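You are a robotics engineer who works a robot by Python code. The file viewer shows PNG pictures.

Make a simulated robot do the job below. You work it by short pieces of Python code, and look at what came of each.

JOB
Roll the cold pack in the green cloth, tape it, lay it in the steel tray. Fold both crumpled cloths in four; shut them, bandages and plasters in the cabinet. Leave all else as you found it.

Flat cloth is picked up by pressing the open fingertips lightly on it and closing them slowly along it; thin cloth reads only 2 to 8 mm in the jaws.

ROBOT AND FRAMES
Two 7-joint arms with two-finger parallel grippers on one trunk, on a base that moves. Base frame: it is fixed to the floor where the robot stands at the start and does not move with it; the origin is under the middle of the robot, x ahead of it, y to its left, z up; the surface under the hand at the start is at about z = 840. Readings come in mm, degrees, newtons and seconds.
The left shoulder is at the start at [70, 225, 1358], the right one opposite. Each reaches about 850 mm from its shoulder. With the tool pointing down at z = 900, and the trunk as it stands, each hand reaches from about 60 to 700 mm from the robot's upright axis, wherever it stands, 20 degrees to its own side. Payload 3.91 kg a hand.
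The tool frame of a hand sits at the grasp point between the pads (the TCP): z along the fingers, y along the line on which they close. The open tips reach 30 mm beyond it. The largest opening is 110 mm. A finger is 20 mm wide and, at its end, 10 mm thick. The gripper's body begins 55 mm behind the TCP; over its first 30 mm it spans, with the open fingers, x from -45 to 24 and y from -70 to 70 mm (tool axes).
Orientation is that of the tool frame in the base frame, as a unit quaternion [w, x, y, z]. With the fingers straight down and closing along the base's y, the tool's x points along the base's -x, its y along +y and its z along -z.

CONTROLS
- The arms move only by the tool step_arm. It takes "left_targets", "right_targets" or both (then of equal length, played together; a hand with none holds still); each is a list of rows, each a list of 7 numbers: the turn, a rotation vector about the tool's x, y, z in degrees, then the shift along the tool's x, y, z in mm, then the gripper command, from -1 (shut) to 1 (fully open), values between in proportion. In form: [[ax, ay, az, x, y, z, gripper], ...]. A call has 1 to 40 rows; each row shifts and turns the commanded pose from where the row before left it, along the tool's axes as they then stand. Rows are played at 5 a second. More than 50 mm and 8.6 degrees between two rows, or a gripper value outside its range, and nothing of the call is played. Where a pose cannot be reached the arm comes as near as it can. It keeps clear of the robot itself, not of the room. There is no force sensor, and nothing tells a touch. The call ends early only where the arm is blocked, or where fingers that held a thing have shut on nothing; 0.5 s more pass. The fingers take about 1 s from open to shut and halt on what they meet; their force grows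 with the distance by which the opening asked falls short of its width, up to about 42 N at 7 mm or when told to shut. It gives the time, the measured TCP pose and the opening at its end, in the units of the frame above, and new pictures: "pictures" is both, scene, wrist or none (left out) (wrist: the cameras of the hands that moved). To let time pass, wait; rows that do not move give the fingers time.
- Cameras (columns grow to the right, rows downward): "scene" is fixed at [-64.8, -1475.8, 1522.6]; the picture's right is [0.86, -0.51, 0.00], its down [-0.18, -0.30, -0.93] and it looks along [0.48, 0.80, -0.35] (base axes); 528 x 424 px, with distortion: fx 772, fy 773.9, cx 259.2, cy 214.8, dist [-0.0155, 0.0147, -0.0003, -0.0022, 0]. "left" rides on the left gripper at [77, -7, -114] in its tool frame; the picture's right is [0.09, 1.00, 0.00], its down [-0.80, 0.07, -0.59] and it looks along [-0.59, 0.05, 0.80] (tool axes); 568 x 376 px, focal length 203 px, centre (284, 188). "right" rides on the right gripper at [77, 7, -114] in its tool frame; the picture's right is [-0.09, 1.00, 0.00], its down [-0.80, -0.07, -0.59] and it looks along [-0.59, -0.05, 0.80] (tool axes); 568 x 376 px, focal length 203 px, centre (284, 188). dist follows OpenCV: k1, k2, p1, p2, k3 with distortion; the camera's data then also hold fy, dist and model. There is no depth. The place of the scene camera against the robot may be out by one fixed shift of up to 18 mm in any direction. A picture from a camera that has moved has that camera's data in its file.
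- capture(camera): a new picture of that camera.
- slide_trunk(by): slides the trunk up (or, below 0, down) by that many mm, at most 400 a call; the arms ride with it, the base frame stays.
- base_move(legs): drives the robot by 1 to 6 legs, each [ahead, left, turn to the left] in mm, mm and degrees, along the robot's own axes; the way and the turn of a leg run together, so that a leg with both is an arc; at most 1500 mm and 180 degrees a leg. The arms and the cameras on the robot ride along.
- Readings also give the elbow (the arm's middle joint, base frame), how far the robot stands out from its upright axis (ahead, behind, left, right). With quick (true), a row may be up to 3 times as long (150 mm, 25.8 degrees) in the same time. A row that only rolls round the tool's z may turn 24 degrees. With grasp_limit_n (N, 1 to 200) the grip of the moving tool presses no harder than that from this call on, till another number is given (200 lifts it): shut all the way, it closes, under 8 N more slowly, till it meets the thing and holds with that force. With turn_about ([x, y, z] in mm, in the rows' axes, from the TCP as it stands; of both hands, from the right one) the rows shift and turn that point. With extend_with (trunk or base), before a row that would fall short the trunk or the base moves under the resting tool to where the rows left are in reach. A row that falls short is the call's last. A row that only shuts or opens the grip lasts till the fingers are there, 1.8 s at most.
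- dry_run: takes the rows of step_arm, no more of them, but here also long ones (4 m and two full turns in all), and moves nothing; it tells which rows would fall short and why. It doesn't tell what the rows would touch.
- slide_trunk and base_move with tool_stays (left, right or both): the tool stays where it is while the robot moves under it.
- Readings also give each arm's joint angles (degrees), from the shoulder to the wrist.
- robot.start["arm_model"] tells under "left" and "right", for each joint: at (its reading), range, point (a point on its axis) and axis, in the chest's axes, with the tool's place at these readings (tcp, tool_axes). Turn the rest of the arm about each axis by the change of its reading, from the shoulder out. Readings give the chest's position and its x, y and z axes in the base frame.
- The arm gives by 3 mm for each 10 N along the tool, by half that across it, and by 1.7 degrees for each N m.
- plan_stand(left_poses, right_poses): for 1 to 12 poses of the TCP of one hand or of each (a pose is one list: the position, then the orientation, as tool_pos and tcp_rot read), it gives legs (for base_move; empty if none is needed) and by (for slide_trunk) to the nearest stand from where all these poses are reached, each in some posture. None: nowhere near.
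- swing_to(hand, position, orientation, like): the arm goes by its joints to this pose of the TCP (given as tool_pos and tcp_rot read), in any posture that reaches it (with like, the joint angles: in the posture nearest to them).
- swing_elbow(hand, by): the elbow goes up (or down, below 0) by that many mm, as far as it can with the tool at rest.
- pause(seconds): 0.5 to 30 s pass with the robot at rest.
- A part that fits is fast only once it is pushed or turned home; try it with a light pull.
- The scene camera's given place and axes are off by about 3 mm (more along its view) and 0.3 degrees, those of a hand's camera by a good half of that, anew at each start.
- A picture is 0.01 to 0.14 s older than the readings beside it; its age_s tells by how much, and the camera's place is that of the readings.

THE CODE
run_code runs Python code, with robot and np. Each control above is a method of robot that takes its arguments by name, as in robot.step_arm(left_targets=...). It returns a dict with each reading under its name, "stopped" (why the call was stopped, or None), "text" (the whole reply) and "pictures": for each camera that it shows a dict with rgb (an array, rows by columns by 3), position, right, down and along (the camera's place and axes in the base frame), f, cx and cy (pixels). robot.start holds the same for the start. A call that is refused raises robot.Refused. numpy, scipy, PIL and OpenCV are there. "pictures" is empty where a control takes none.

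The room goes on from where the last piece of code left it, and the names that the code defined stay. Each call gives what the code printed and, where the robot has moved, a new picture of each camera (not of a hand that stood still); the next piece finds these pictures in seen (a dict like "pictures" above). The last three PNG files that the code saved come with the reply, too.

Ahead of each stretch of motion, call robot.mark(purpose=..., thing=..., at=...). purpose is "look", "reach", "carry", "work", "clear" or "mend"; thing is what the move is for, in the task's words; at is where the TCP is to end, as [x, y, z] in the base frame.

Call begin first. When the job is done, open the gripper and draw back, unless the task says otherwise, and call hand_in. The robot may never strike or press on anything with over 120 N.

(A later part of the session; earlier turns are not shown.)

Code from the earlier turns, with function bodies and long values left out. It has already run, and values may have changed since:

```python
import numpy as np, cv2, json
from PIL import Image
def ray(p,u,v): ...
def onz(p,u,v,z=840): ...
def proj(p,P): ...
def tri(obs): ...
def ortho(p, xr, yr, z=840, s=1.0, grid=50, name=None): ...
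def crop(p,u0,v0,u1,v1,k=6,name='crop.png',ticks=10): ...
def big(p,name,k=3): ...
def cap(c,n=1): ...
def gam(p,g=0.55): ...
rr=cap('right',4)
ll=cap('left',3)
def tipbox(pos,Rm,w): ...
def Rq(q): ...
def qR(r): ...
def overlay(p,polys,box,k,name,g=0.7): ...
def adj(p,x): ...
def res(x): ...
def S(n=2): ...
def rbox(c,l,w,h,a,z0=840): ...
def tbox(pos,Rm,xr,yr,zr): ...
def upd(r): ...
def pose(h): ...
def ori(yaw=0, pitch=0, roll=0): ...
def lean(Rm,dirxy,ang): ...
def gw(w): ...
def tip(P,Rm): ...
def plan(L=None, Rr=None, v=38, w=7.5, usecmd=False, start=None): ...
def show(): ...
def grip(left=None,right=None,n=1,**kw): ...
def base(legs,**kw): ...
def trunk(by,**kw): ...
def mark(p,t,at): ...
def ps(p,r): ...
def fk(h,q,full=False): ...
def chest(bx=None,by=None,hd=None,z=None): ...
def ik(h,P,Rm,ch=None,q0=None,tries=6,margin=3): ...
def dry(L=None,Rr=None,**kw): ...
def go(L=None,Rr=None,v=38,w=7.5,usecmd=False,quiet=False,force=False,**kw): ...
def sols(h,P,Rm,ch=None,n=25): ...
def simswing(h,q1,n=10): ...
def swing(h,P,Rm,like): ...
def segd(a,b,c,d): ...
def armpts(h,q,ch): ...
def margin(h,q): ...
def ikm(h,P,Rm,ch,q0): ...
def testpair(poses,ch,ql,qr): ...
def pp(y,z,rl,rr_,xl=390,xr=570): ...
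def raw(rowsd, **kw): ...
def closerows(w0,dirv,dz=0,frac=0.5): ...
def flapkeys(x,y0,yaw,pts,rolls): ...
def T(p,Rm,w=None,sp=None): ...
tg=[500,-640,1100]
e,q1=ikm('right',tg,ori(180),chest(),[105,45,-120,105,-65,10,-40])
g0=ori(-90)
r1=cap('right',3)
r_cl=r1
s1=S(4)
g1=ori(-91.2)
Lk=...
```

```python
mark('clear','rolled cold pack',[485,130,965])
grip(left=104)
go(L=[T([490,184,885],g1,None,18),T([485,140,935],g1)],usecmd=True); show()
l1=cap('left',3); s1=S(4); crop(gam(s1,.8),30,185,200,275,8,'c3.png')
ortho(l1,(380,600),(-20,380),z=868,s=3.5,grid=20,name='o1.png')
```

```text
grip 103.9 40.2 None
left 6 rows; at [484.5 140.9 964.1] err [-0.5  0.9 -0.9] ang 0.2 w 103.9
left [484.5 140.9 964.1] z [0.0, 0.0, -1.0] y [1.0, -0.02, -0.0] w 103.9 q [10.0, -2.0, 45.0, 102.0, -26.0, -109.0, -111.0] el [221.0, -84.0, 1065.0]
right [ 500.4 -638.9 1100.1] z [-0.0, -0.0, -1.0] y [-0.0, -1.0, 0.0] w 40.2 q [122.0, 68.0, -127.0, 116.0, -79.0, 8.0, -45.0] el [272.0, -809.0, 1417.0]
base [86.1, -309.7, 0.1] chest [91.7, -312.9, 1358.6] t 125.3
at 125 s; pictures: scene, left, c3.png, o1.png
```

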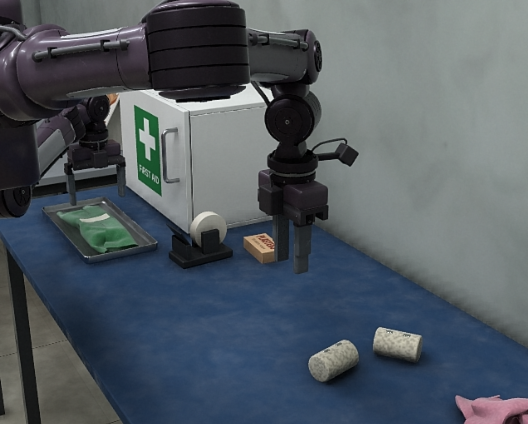

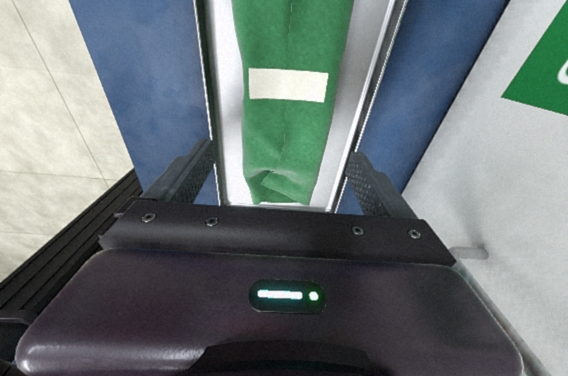

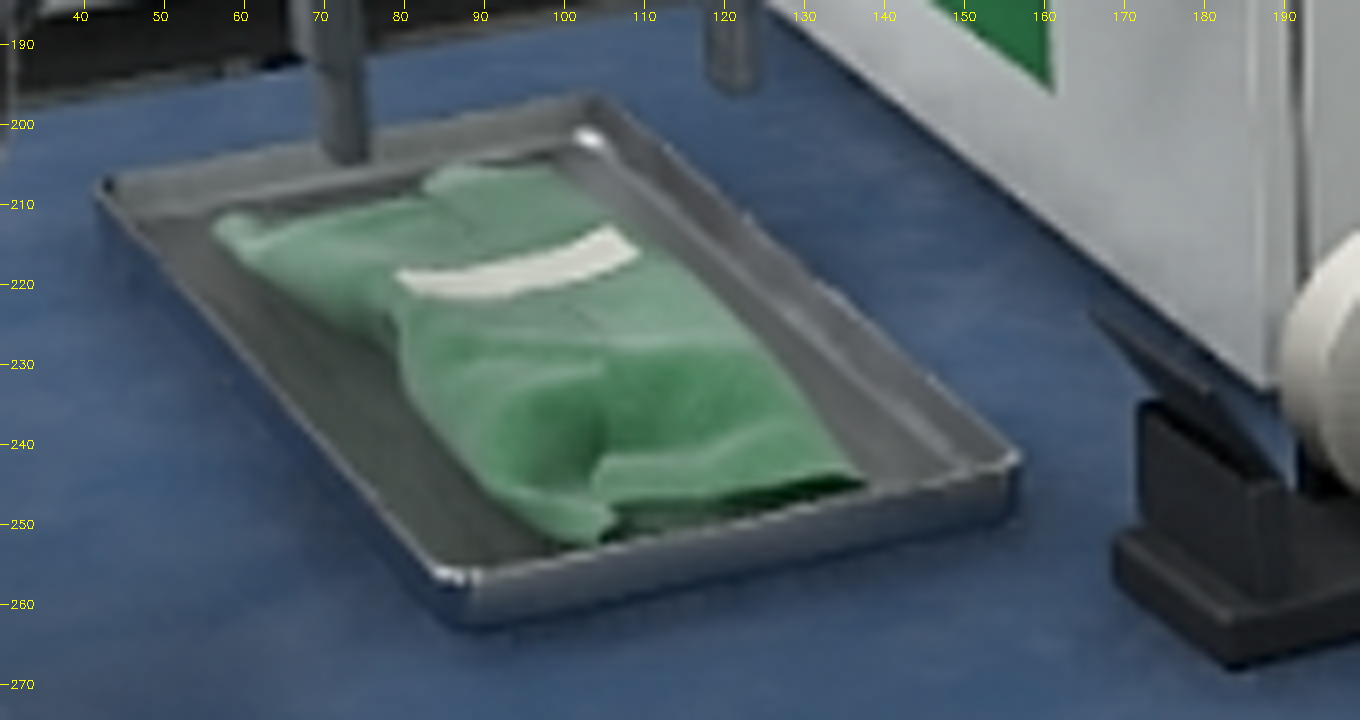

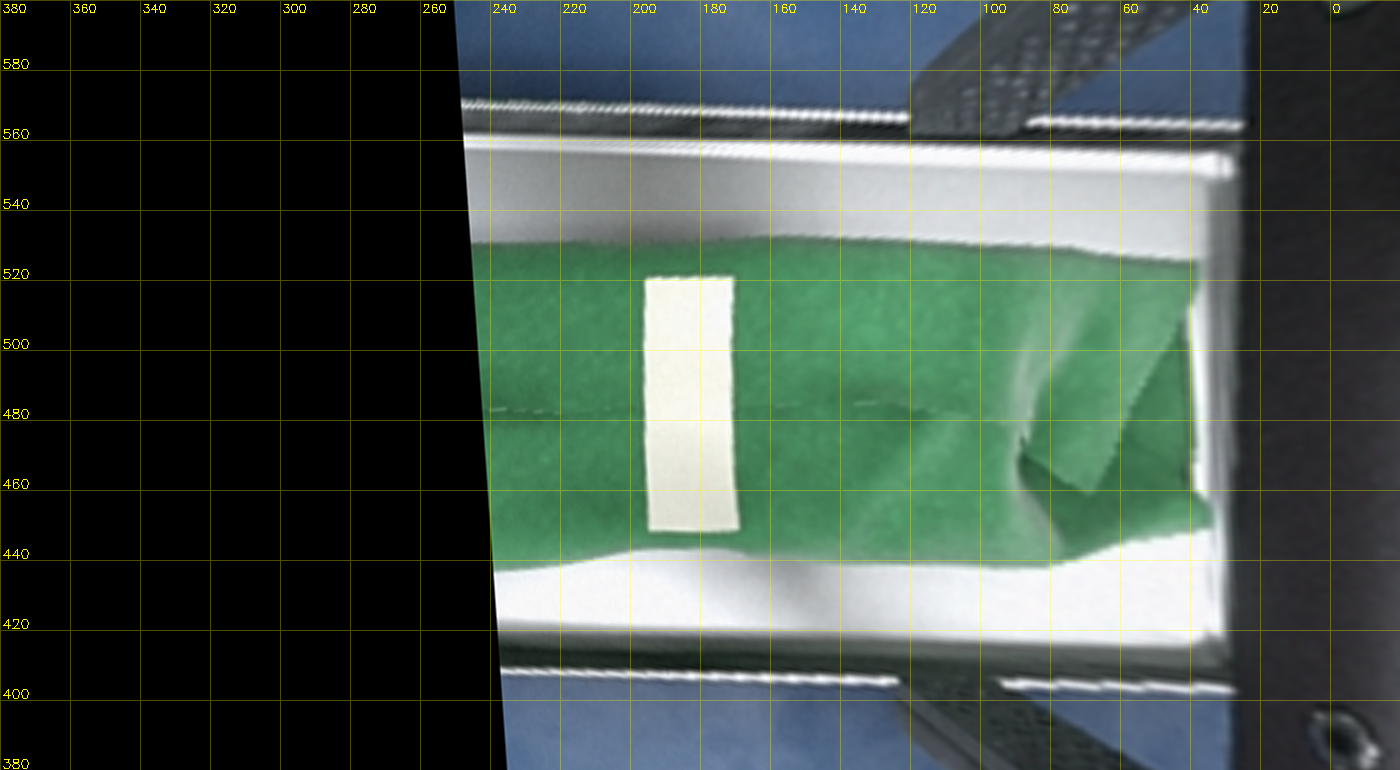

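```python
tg=[450,-230,1080]
e,q1=ikm('left',tg,ori(-90),chest(),[105,30,-120,110,-65,5,85]); print(e,q1); simswing('left',q1)
dry(Rr=[([420,-800,1010],ori(180),36)])
```

```text
3.0754185062972695e-05 [ 114.2   25.6 -118.3  122.7  -64.1    9.3   93.7]
0.0 [482. 143. 935.] z [0.0, 0.0, -1.0] wrist [ 481.  143. 1155.] el [ 222.  -82. 1065.]
0.1 [ 648.   88. 1059.] z [0.42, 0.13, -0.9] wrist [ 555.   59. 1256.] el [ 277.  -72. 1083.]
0.2 [ 749.  -17. 1213.] z [0.77, 0.09, -0.63] wrist [ 579.  -36. 1352.] el [ 326.  -63. 1111.]
0.3 [ 771. -157. 1353.] z [0.94, -0.12, -0.32] wrist [ 564. -132. 1423.] el [ 368.  -54. 1146.]
0.4 [ 726. -306. 1438.] z [0.91, -0.4, -0.1] wrist [ 525. -218. 1460.] el [ 401.  -45. 1188.]
0.5 [ 643. -433. 1447.] z [0.75, -0.66, -0.06] wrist [ 480. -286. 1460.] el [ 426.  -35. 1233.]
0.6 [ 560. -510. 1385.] z [0.53, -0.82, -0.21] wrist [ 443. -329. 1431.] el [ 441.  -25. 1281.]
0.7 [ 501. -521. 1280.] z [0.36, -0.81, -0.47] wrist [ 423. -344. 1385.] el [ 448.  -13. 1329.]
0.8 [ 472. -467. 1171.] z [0.23, -0.62, -0.75] wrist [ 421. -330. 1335.] el [ 445.   -0. 1376.]
0.9 [ 462. -361. 1089.] z [0.13, -0.32, -0.94] wrist [ 433. -290. 1295.] el [ 434.   14. 1422.]
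1.0 [ 450. -230. 1050.] z [0.0, 0.0, -1.0] wrist [ 450. -230. 1270.] el [ 415.   29. 1463.]
7 rows: every row is in reach
at 125 s; pictures: scene
```

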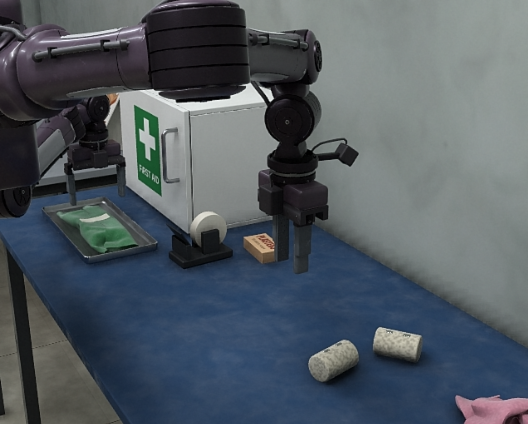

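```python
mark('reach','white crumpled cloth',[420,-800,1010])
go(L=[([420,-60,962],ori(-90),60),([410,-220,955],ori(-90),34)],Rr=[([460,-730,1060],ori(180),36),([425,-800,1010],ori(180),36)])
show()
r1=cap('right',4); r_cl2=r1
crop(r1,170,0,520,210,4,'c1.png')
tg=[430,-200,1060]
e,q1=ikm('left',tg,ori(-90),chest(),[100,30,-110,110,-65,5,85]); print(e,q1); simswing('left',q1)
```

```text
left 11 rows; at [ 409.8 -220.6  957.3] err [-0.2 -0.6  2.3] ang 0.2 w 61.9
right 11 rows; at [ 425.8 -801.4 1009.3] err [ 0.8 -1.4 -0.7] ang 0.4 w 37.1
left [ 409.8 -220.6  957.3] z [0.0, -0.0, -1.0] y [1.0, 0.0, 0.0] w 61.9 q [-17.0, 3.0, -22.0, 123.0, -12.0, -106.0, -57.0] el [87.0, -78.0, 1067.0]
right [ 425.8 -801.4 1009.3] z [-0.0, 0.0, -1.0] y [0.01, -1.0, -0.0] w 37.1 q [107.0, 96.0, -121.0, 105.0, -76.0, -5.0, -81.0] el [149.0, -838.0, 1346.0]
base [86.1, -309.7, 0.1] chest [89.9, -315.3, 1358.8] t 128.5
0.00045206994149627177 [ 111.4   32.2 -120.3  127.6  -64.6    3.5   91.3]
0.0 [ 407. -219.  928.] z [0.0, -0.0, -1.0] wrist [ 406. -218. 1148.] el [  86.  -78. 1067.]
0.1 [ 490. -294.  997.] z [0.35, -0.13, -0.93] wrist [ 412. -265. 1201.] el [ 151.  -66. 1059.]
0.2 [ 525. -373. 1074.] z [0.57, -0.32, -0.76] wrist [ 400. -303. 1240.] el [ 215.  -53. 1066.]
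0.3 [ 516. -444. 1134.] z [0.62, -0.52, -0.58] wrist [ 379. -330. 1263.] el [ 276.  -40. 1088.]
0.4 [ 478. -496. 1162.] z [0.54, -0.69, -0.48] wrist [ 359. -345. 1268.] el [ 330.  -27. 1122.]
0.5 [ 433. -518. 1154.] z [0.4, -0.78, -0.49] wrist [ 346. -347. 1261.] el [ 374.  -14. 1166.]
0.6 [ 399. -506. 1117.] z [0.25, -0.77, -0.59] wrist [ 345. -337. 1247.] el [ 406.    0. 1218.]
0.7 [ 387. -461. 1071.] z [0.14, -0.66, -0.74] wrist [ 356. -316. 1234.] el [ 426.   14. 1276.]
0.8 [ 395. -387. 1034.] z [0.08, -0.47, -0.88] wrist [ 378. -284. 1228.] el [ 432.   29. 1335.]
0.9 [ 414. -296. 1019.] z [0.05, -0.23, -0.97] wrist [ 404. -245. 1233.] el [ 424.   43. 1392.]
1.0 [ 430. -200. 1030.] z [0.0, 0.0, -1.0] wrist [ 430. -200. 1250.] el [ 404.   58. 1446.]
at 130 s; pictures: scene, right, left, c1.png
```

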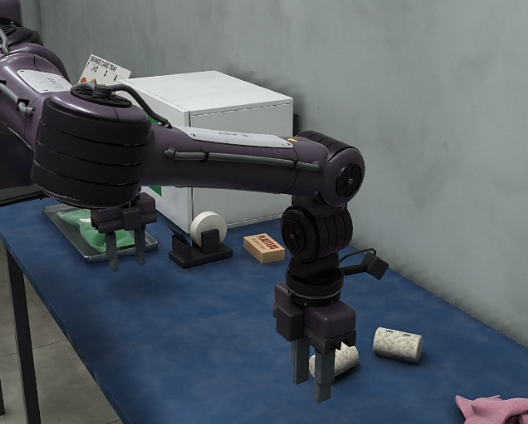

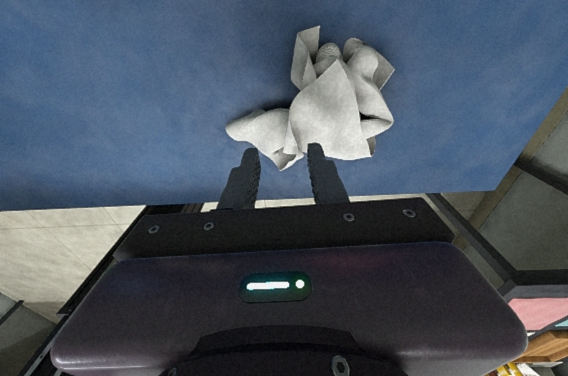

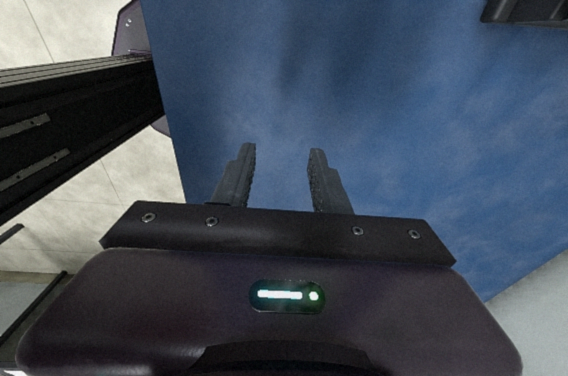

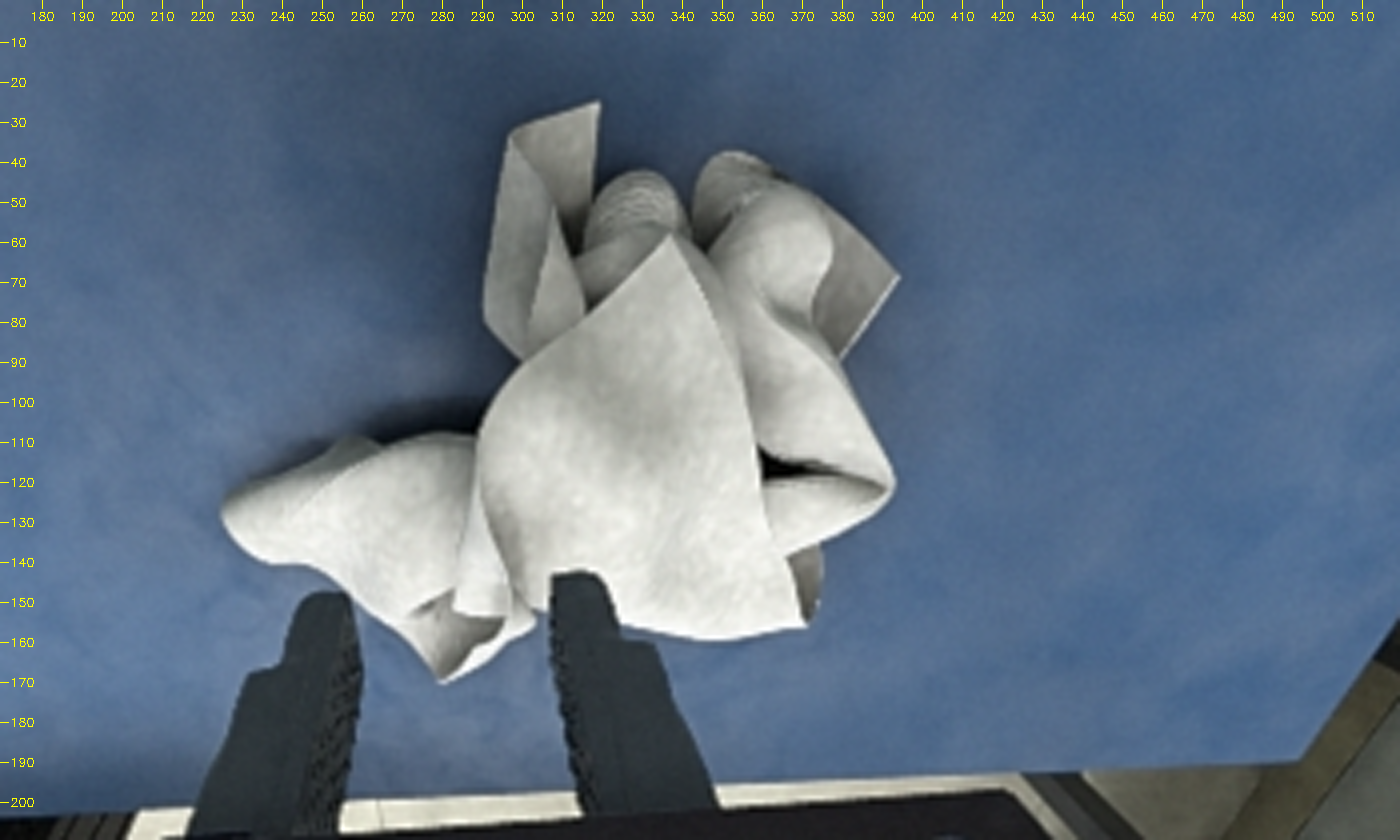

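```python
mark('reach','white crumpled cloth',tg)
swing('left',tg,ori(-90),q1)
crop(r_cl,320,60,480,185,9,'c2.png')
crop(rr,0,85,125,195,9,'c3.png')
```

```text
None
left [ 429.9 -200.5 1060.5] z [0.0, 0.0, -1.0] y [1.0, 0.0, 0.0] w 35.0 q [112.0, 32.0, -121.0, 129.0, -64.0, 3.0, 92.0] el [403.0, 59.0, 1450.0]
right [ 425.7 -801.5 1009.2] z [-0.0, 0.0, -1.0] y [0.01, -1.0, -0.0] w 37.1 q [107.0, 96.0, -121.0, 105.0, -76.0, -5.0, -81.0] el [148.0, -838.0, 1345.0]
base [86.1, -309.7, 0.1] chest [91.5, -314.9, 1358.5] t 134.9
at 135 s; pictures: scene, left, c2.png, c3.png
```

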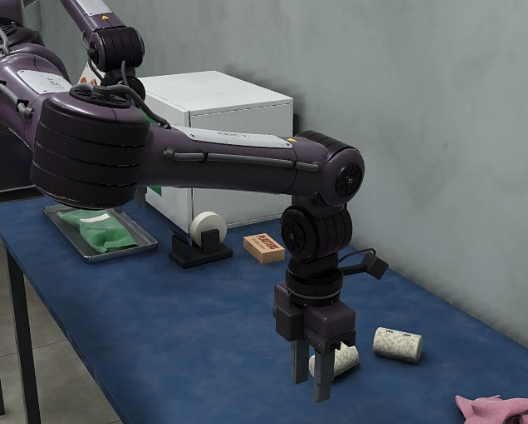

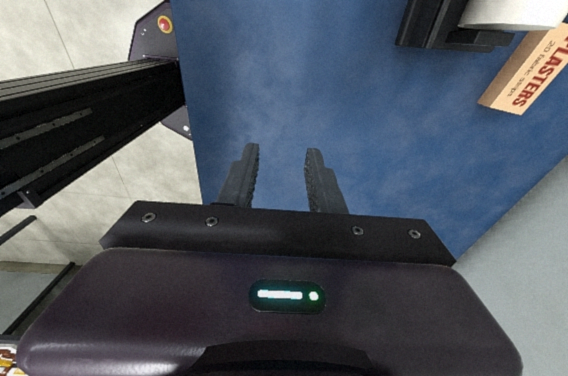

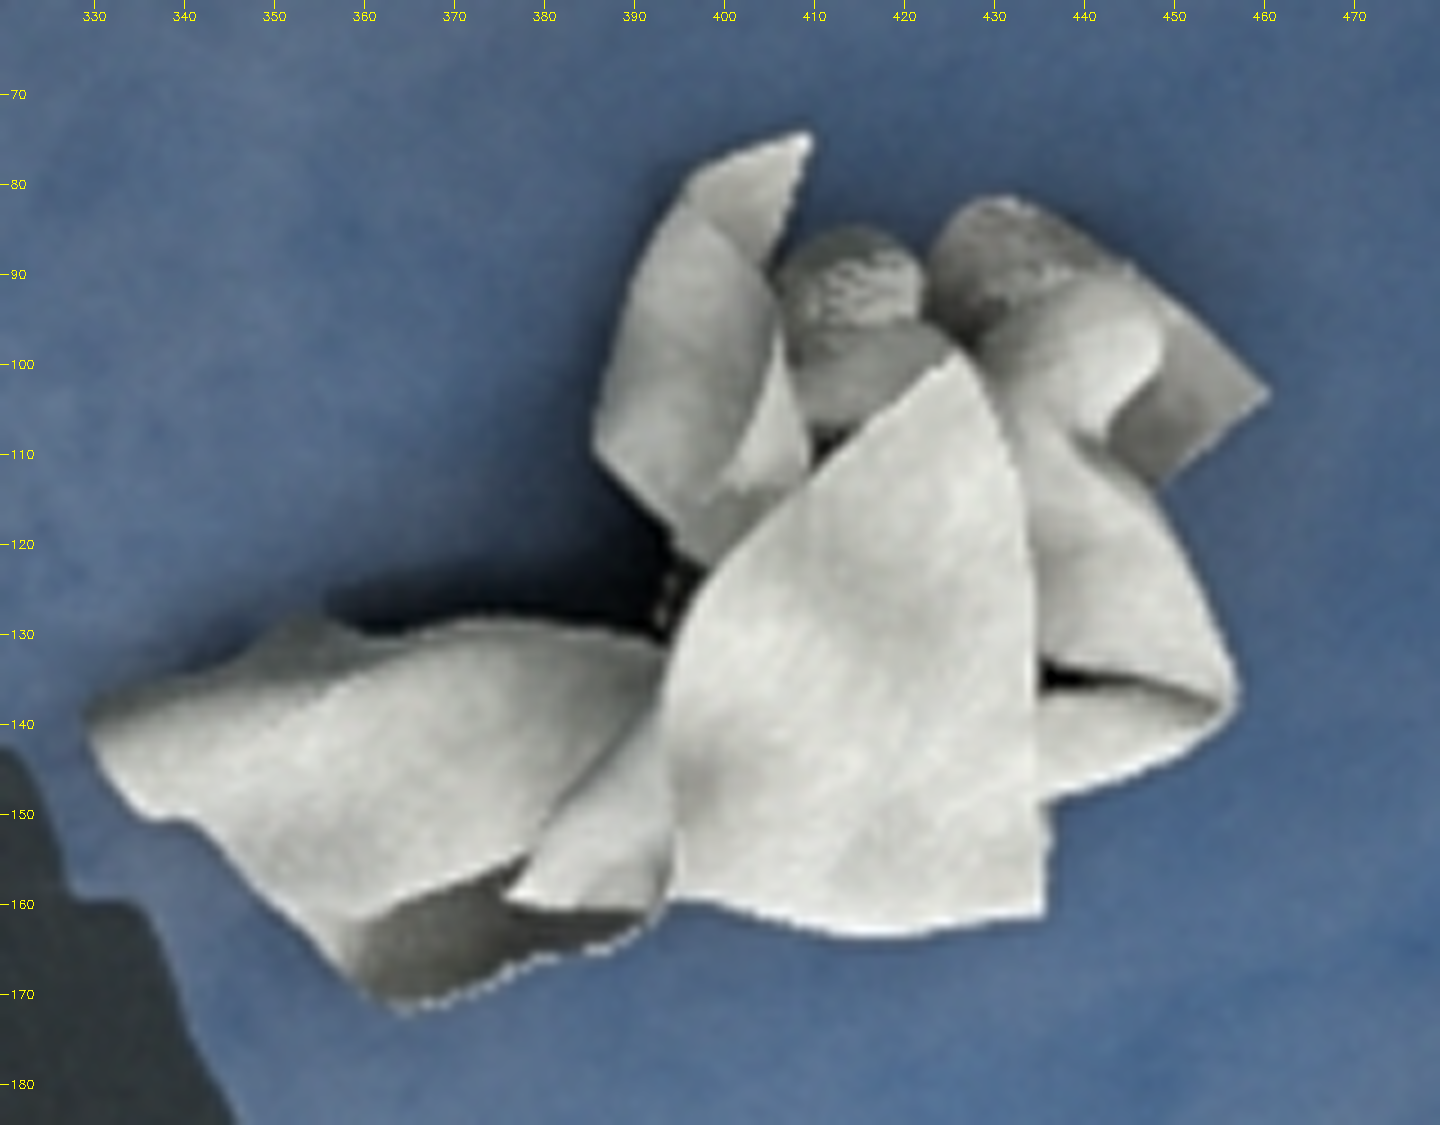

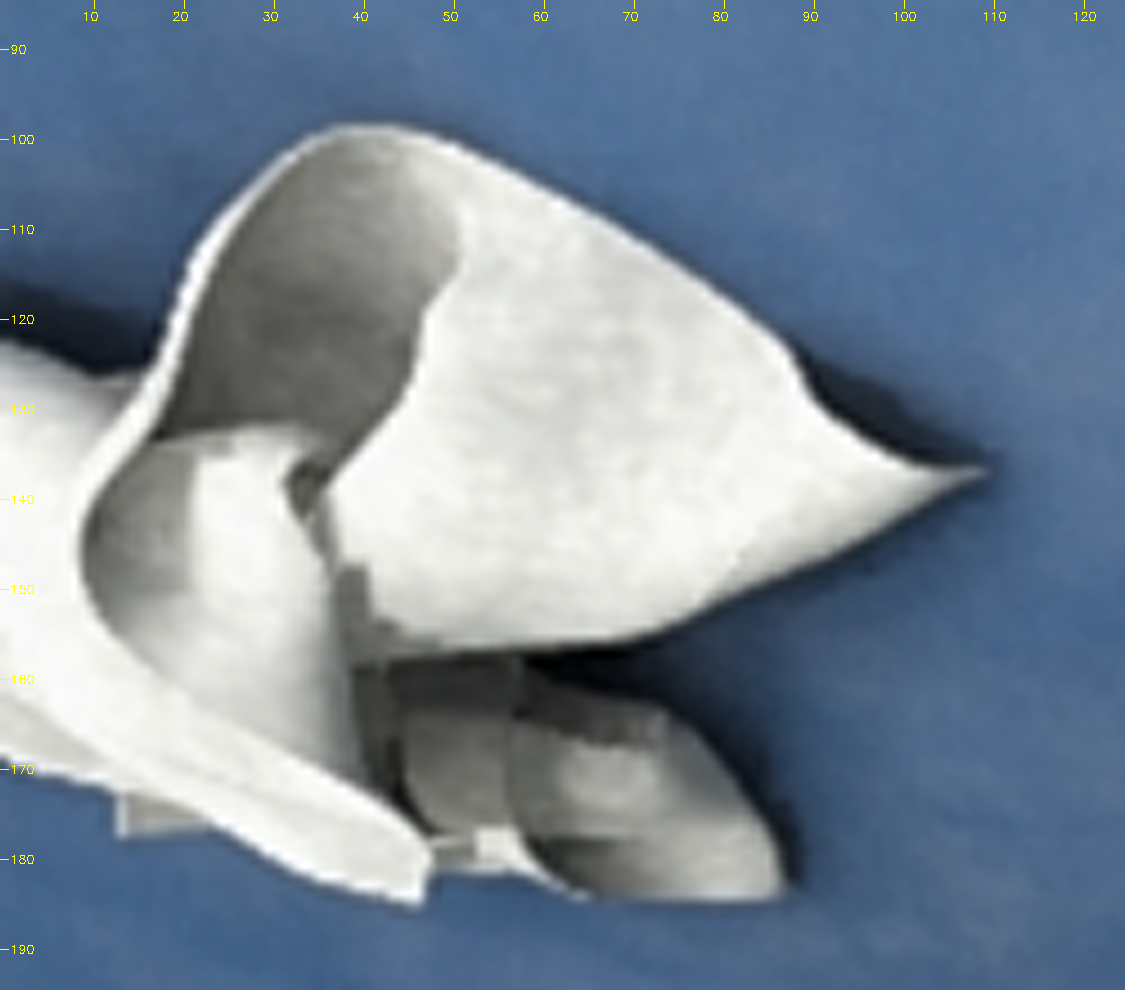

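```python
for nm,a,b in [('B',(337,58),(425.5,98.5)),('D',(319,24.5),(409.5,74)),('E',(394,68.5),(460.5,103)),('A',(225,128),(328.5,139)),('C',(371,156),(435.5,161.5)),('F',(280,170),(365,172)),('Bl',(300,90),(399,122)),('Br',(358,110),(434.5,130)),('Dl',(297,33),(396,80))]:
    print(nm,tri([(r_cl2,*a),(r_cl,*b)]))
B=tri([(r_cl2,337,58),(r_cl,425.5,98.5)])[0]
print(proj(rr,B),onz(rr,110,137,843))
```

```text
B (array([ 480.8, -859.5,  877.7]), [array([-0.3,  0.6]), array([ 0.2, -0.4])])
D (array([ 510.5, -845.8,  838.8]), [array([-0.1,  0.3]), array([ 0.1, -0.2])])
E (array([ 465.3, -924.6,  867.7]), [array([-0.1,  0.2]), array([ 0.1, -0.1])])
A (array([ 410.3, -716.7,  846.6]), [array([ 0.1, -1.8]), array([-0.2,  1.3])])
C (array([ 364. , -913.5,  878.4]), [array([-0.1,  0.4]), array([ 0. , -0.3])])
F (array([ 346.6, -788. ,  869.7]), [array([-0. ,  0.3]), array([-0. , -0.2])])
Bl (array([ 455. , -819. ,  893.9]), [array([-0.8,  2.6]), array([ 0.8, -1.6])])
Br (array([ 429.3, -886.1,  884.3]), [array([ 0.1, -0.2]), array([-0.1,  0.2])])
Dl (array([ 505.3, -821.1,  848.7]), [array([-0., -0.]), array([-0., -0.])])
[ 49.9 184.3] [ 412.3 -721.8  843. ]
at 135 s; pictures: none, as the robot has not moved
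```

```python
crop(gam(r_cl2,.6),380,100,568,376,4,'c1.png'); crop(gam(r_cl,.6),380,100,568,376,4,'c2.png')
for z in(0,400,750,840): print(z,onz(r_cl2,523,272,z),onz(r_cl,528,266,z),onz(r_cl2,505,300,z),onz(r_cl,503,285,z))
print(onz(r_cl2,494,189,840),onz(r_cl2,568,90,840))
```

```text
0 [-1551.7 -3005.9     0. ] [-1566.8 -3009.4     0. ] [-2150.  -3157.5     0. ] [-1946.9 -2959.6     0. ]
400 [ -821.1 -2224.4   400. ] [ -861.3 -2231.7   400. ] [-1206.7 -2322.1   400. ] [-1116.3 -2198.3   400. ]
750 [ -181.9 -1540.6   750. ] [ -244.  -1551.3   750. ] [ -381.4 -1591.2   750. ] [ -389.6 -1532.2   750. ]
840 [  -17.5 -1364.8   840. ] [  -85.3 -1376.3   840. ] [ -169.1 -1403.2   840. ] [ -202.8 -1360.9   840. ]
[  260.4 -1154.8   840. ] [  418.7 -1164.7   840. ]
at 135 s; pictures: c1.png, c2.png
```

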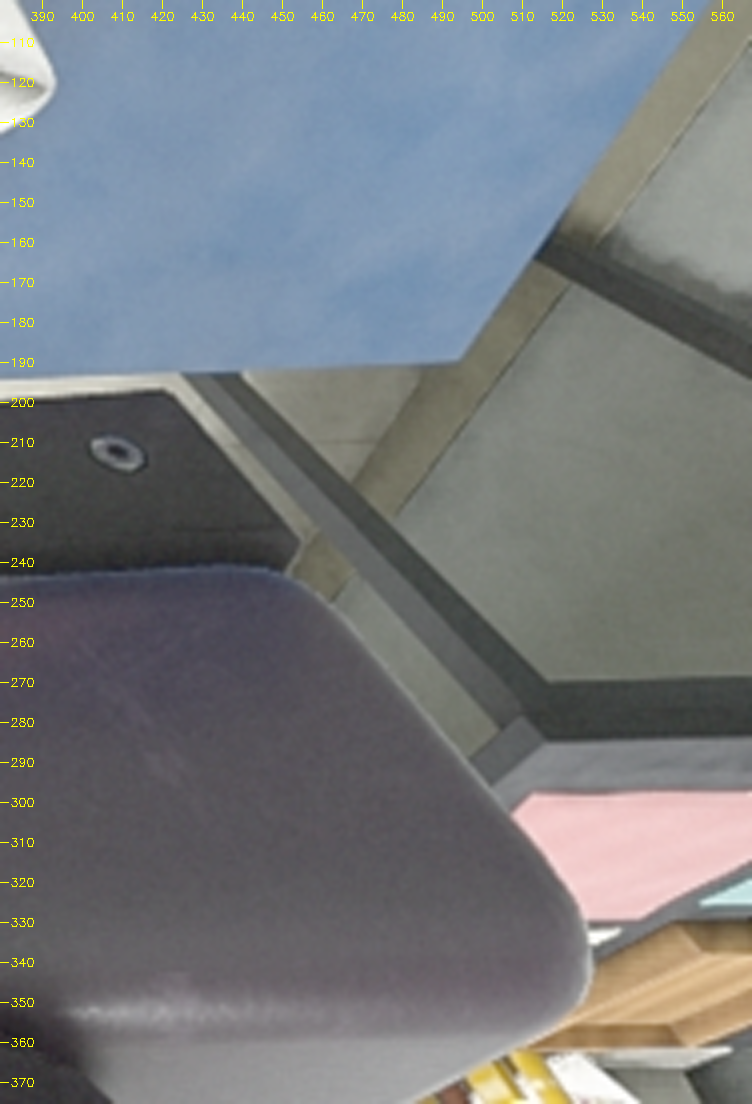

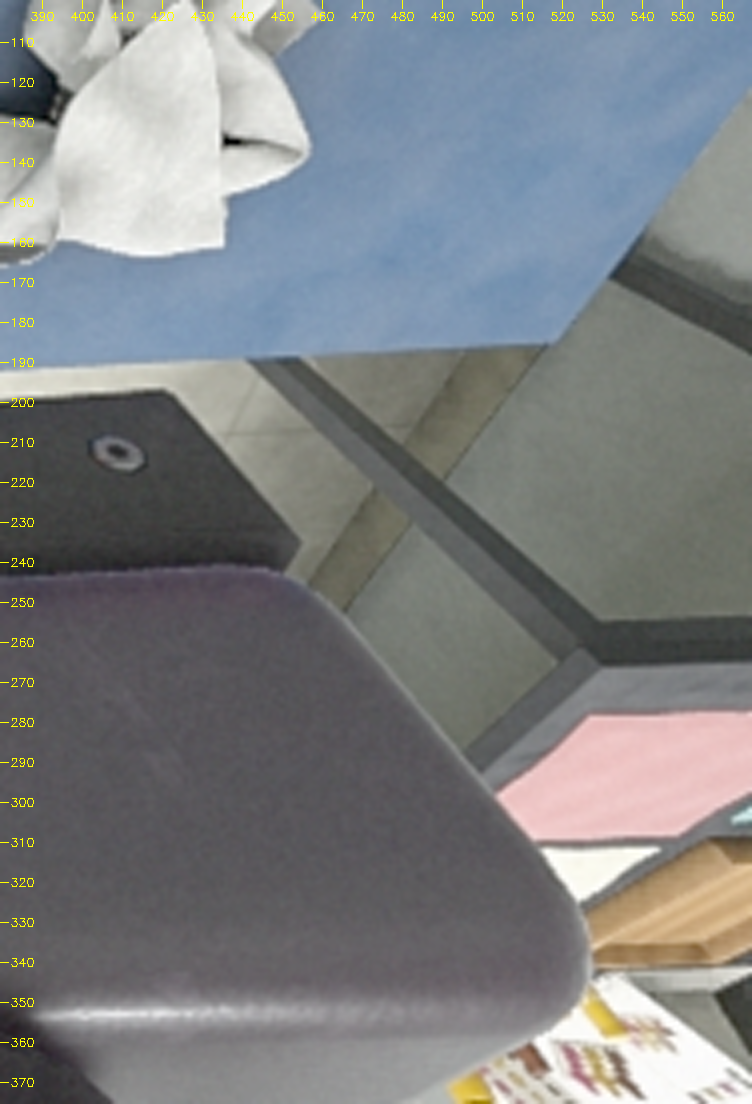

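```python
print(tri([(r_cl2,514,285),(r_cl,529,265.5)]))
def sweep(pa,pb,xr,yr,zs,s=1.5,win=9):
    cs=[]
    for z in zs:
        a=ortho(pa,xr,yr,z,s,0).astype(np.float32).mean(2); b=ortho(pb,xr,yr,z,s,0).astype(np.float32).mean(2)
        f=lambda m:cv2.GaussianBlur(m,(0,0),win/2)
        a=a-f(a); b=b-f(b)
        cs.append(f(a*b)/np.sqrt((f(a*a)+2)*(f(b*b)+2)))
    cs=np.array(cs); return np.array(zs)[cs.argmax(0)],cs.max(0)
Z,Q=sweep(r_cl2,r_cl,(330,530),(-960,-700),np.arange(838,912,1.5),s=3,win=14)
im=cv2.applyColorMap(((Z-838)/74*255).astype(np.uint8),cv2.COLORMAP_JET)[...,::-1].copy(); im[Q<0.55]=0
o=ortho(r_cl2,(330,530),(-960,-700),872,3,20)
Image.fromarray(np.hstack([o,im])).save('c1.png')
for x in range(505,440,-8): print(x,[int(Z[int((530-x)*3),int((-700-y)*3)]) if Q[int((530-x)*3),int((-700-y)*3)]>.5 else 0 for y in range(-820,-910,-8)])
print(list(range(-820,-910,-8)))
```

```text
(array([  -96.7, -1393.7,   832.3]), [array([-0.2, -0.1]), array([0.2, 0.1])])
505 [847, 844, 841, 839, 839, 0, 0, 0, 0, 0, 0, 0]
497 [845, 854, 901, 838, 841, 842, 838, 838, 839, 842, 0, 0]
489 [845, 0, 0, 838, 868, 853, 847, 839, 883, 863, 854, 844]
481 [847, 877, 871, 0, 0, 878, 865, 854, 905, 868, 856, 847]
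473 [881, 881, 874, 881, 881, 880, 0, 862, 871, 868, 862, 857]
465 [0, 883, 880, 883, 883, 884, 883, 0, 898, 868, 859, 859]
457 [859, 895, 890, 887, 886, 886, 886, 0, 875, 869, 860, 856]
449 [902, 901, 869, 893, 0, 889, 887, 883, 880, 874, 869, 866]
441 [902, 902, 901, 898, 896, 890, 889, 883, 884, 878, 877, 877]
[-820, -828, -836, -844, -852, -860, -868, -876, -884, -892, -900, -908]
at 135 s; pictures: c1.png
```

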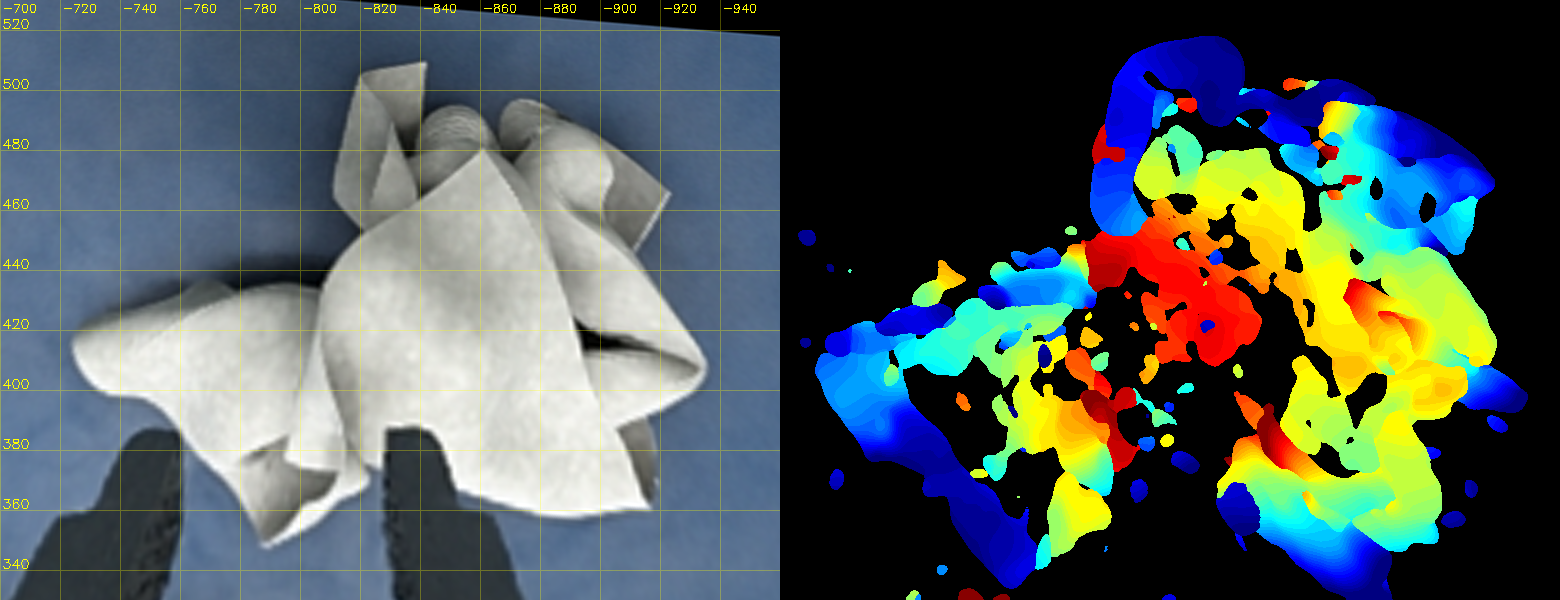

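```python
mark('reach','white crumpled cloth',[467,-854,905])
go(Rr=[T([467,-854,935],ori(180),52)])
base([[-20,-450,0]],tool_stays='right')
r1=cap('right',3); l1=cap('left',3)
crop(gam(r1,.9),150,20,450,220,5,'c1.png'); crop(l1,170,60,400,220,6,'c2.png')
```

```text
right 4 rows; at [ 466.8 -854.7  964.7] err [-0.2 -0.7 -0.3] ang 0.4 w 52.1
None
left [ 411.3 -650.1 1060.3] z [0.0, 0.0, -1.0] y [1.0, 0.0, 0.0] w 35.0 q [113.0, 32.0, -121.0, 129.0, -64.0, 3.0, 93.0] el [385.0, -392.0, 1450.0]
right [ 467.7 -853.3  965.6] z [0.01, -0.0, -1.0] y [-0.0, -1.0, 0.0] w 52.1 q [86.0, 29.0, -110.0, 107.0, -70.0, -10.0, -13.0] el [411.0, -1115.0, 1332.0]
base [66.3, -760.9, 0.3] chest [74.2, -763.5, 1357.8] t 145.5
at 146 s; pictures: scene, right, left, c1.png, c2.png
```

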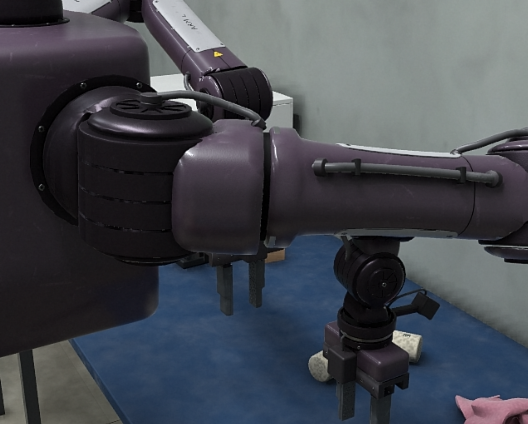

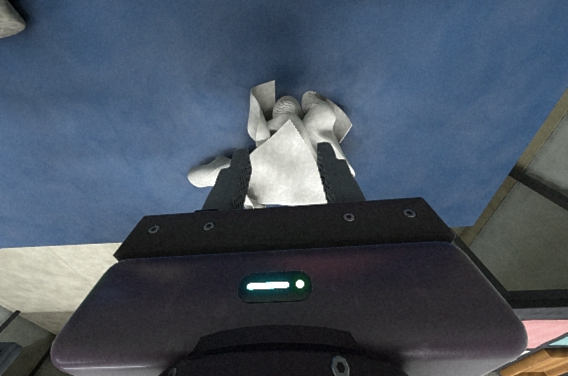

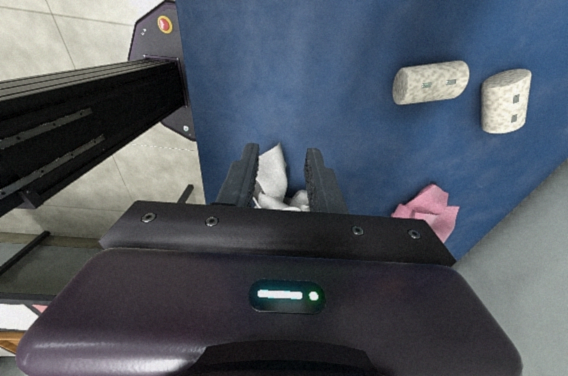

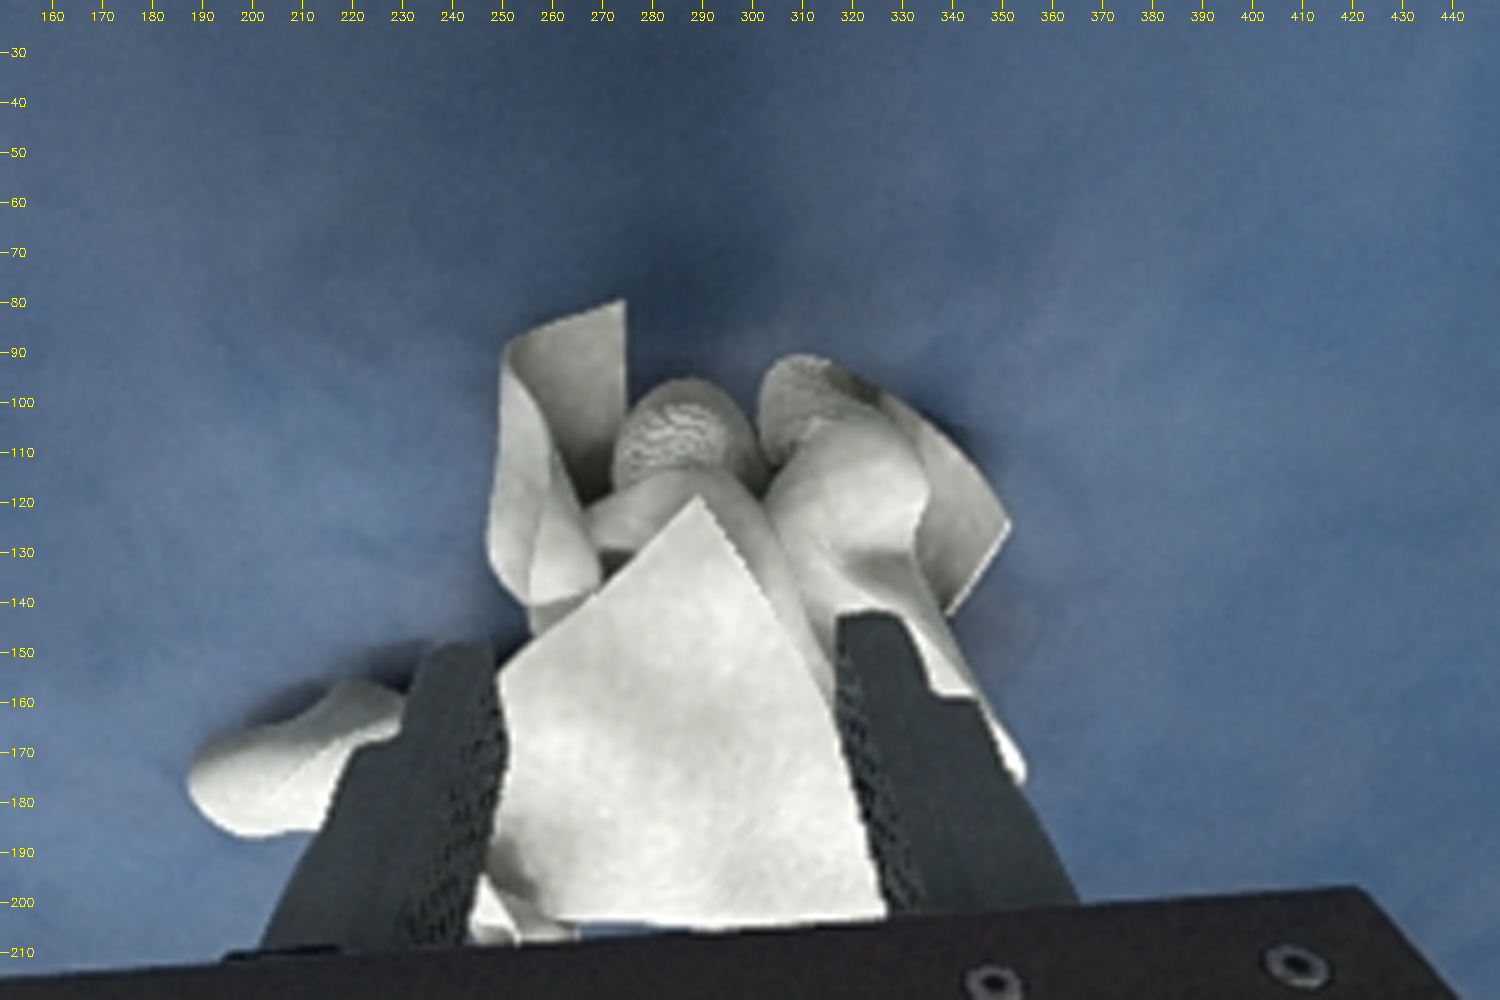

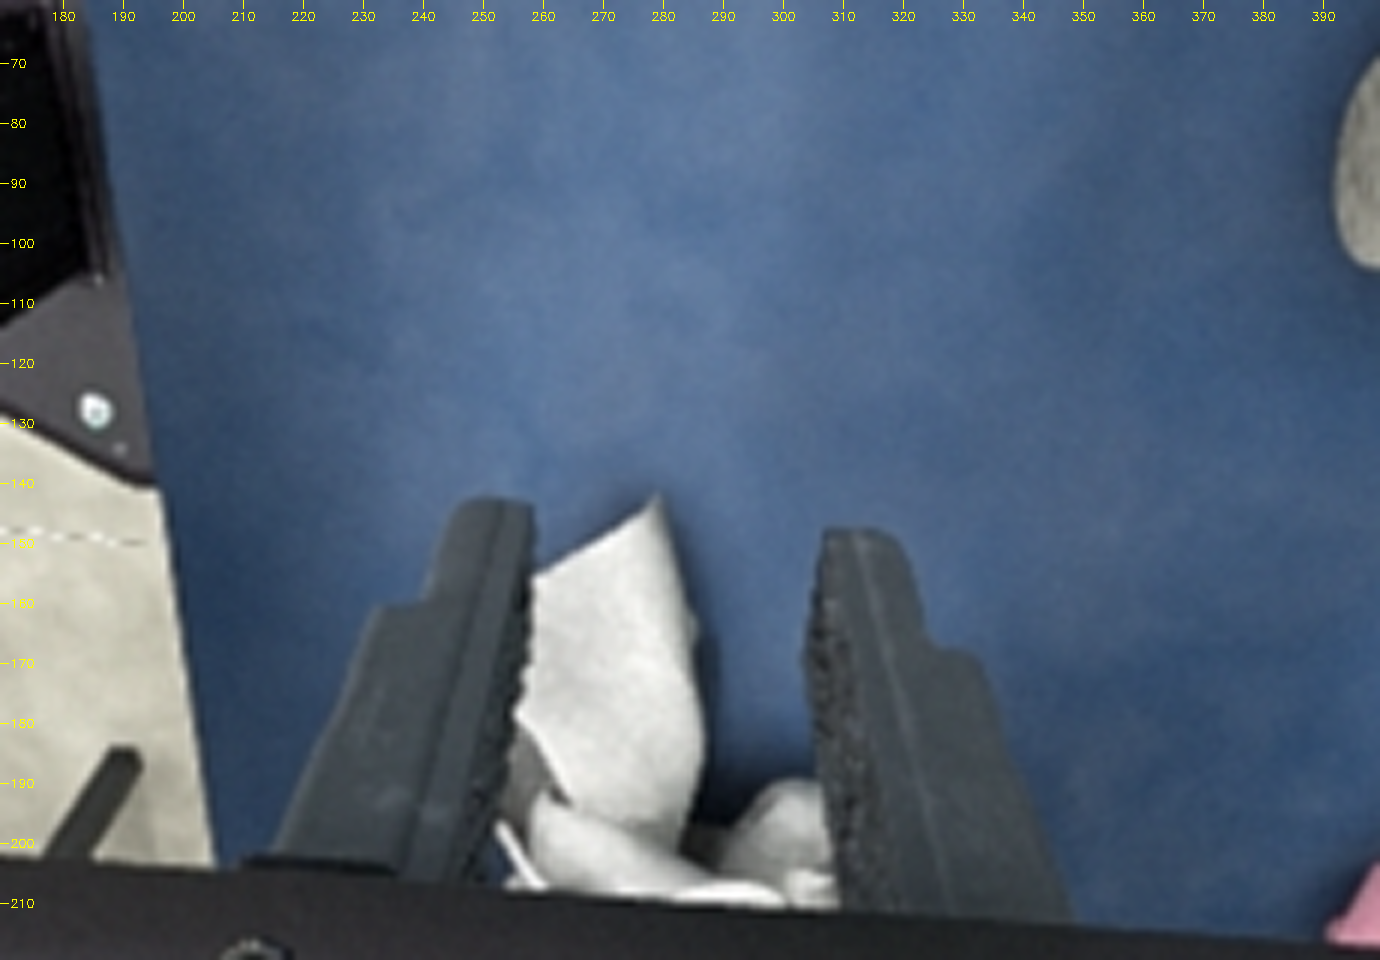

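```python
l_a0=l1
a=ori(-90,0,-20)
go(L=[T([408,-712,895],a,44)])
l1=cap('left',4); crop(gam(l1,1.0),200,90,380,220,8,'c2.png')
print(tri([(r1,289,118.5),(r_cl,425.5,98.5),(r_cl2,337,58)]))
```

```text
left 6 rows; at [ 408.  -701.9  922.9] err [ 0.  -0.2 -0.3] ang 0.3 w 45.1
(array([ 480.7, -859.1,  878.6]), [array([-0. , -0.6]), array([ 0.3, -0.1]), array([-0.4,  0.8])])
at 148 s; pictures: scene, left, c2.png
```

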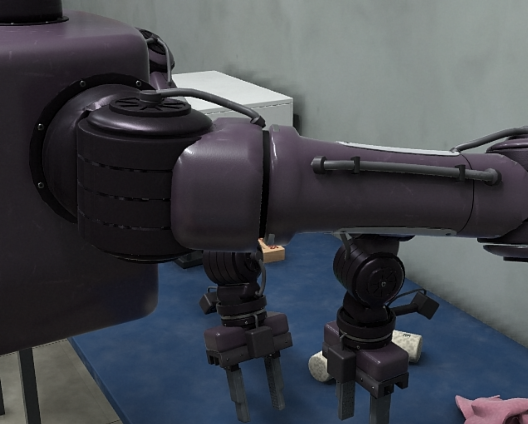

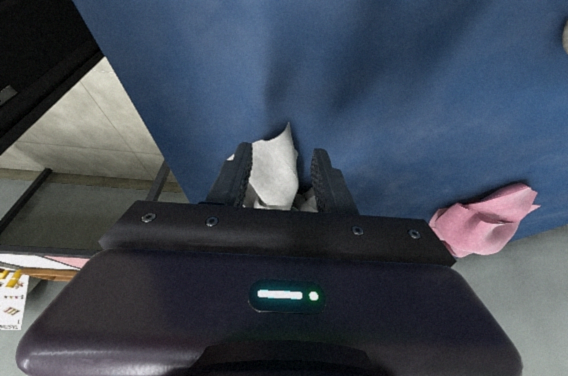

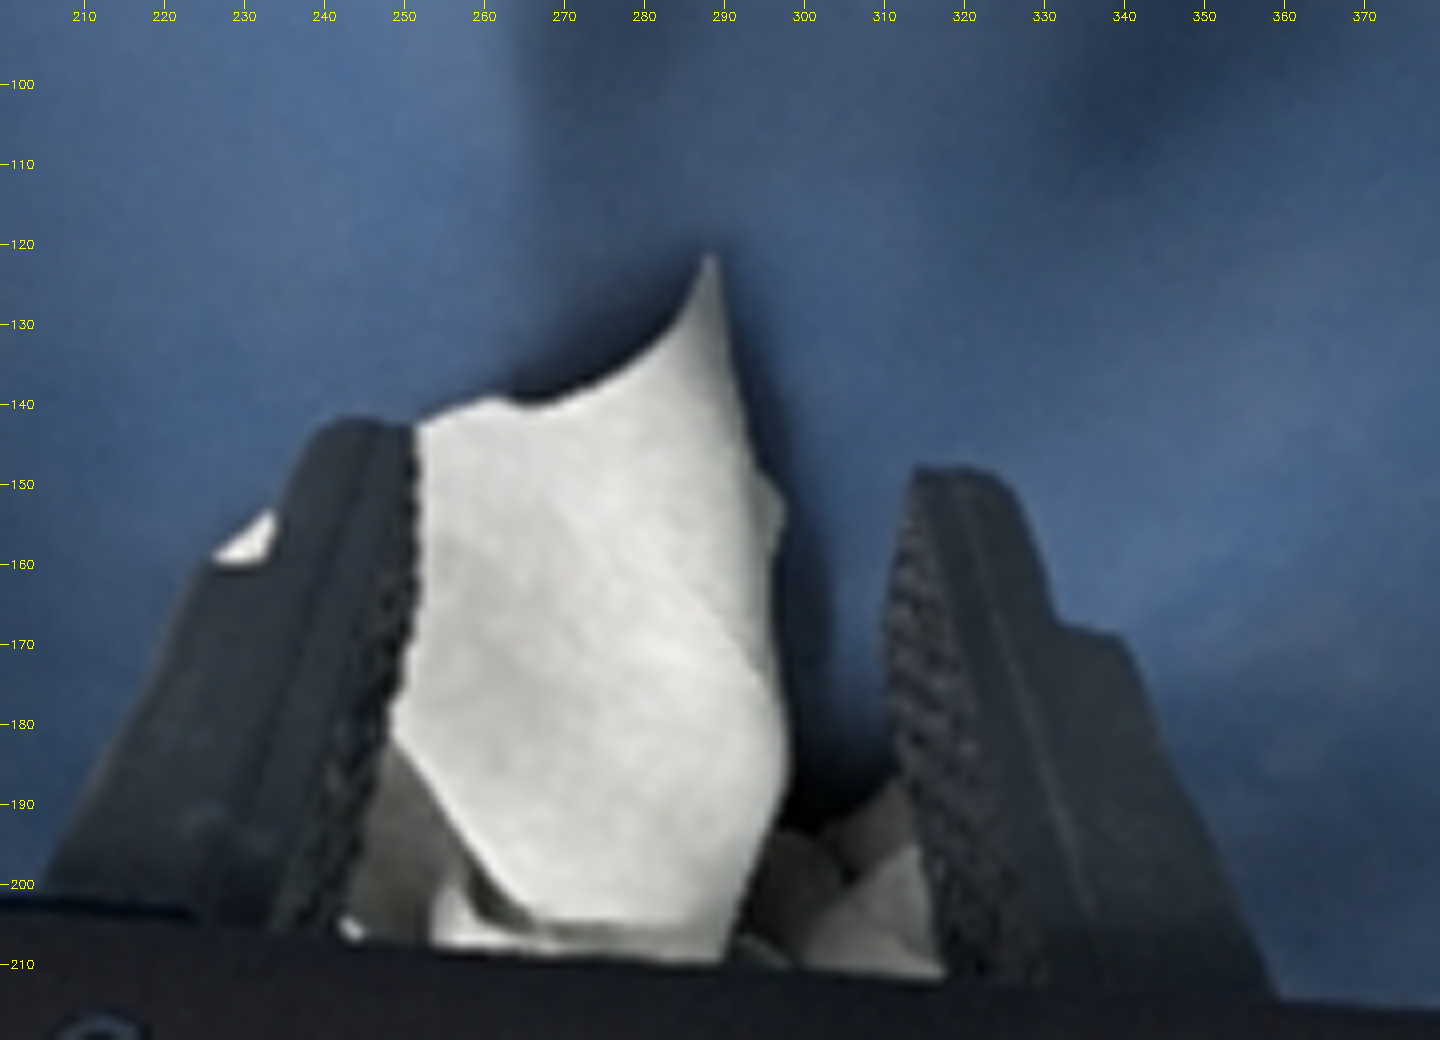

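```python
RB=ori(180)
go(Rr=[T([467,-854,895],RB,50),T([467,-854,875],RB,50,12)],v=25)
raw({'right':closerows(50,[0,0,0])},grasp_limit_n=200)
r1=cap('right',3); crop(gam(r1,1.0),200,70,380,220,8,'c1.png')
```

```text
right 5 rows; at [ 467.1 -853.4  904.2] err [ 0.1  0.6 -0.8] ang 0.3 w 49.0
None [('right', array([ 467.4, -854.7,  904.8]), 2.4)]
at 154 s; pictures: scene, right, c1.png
```

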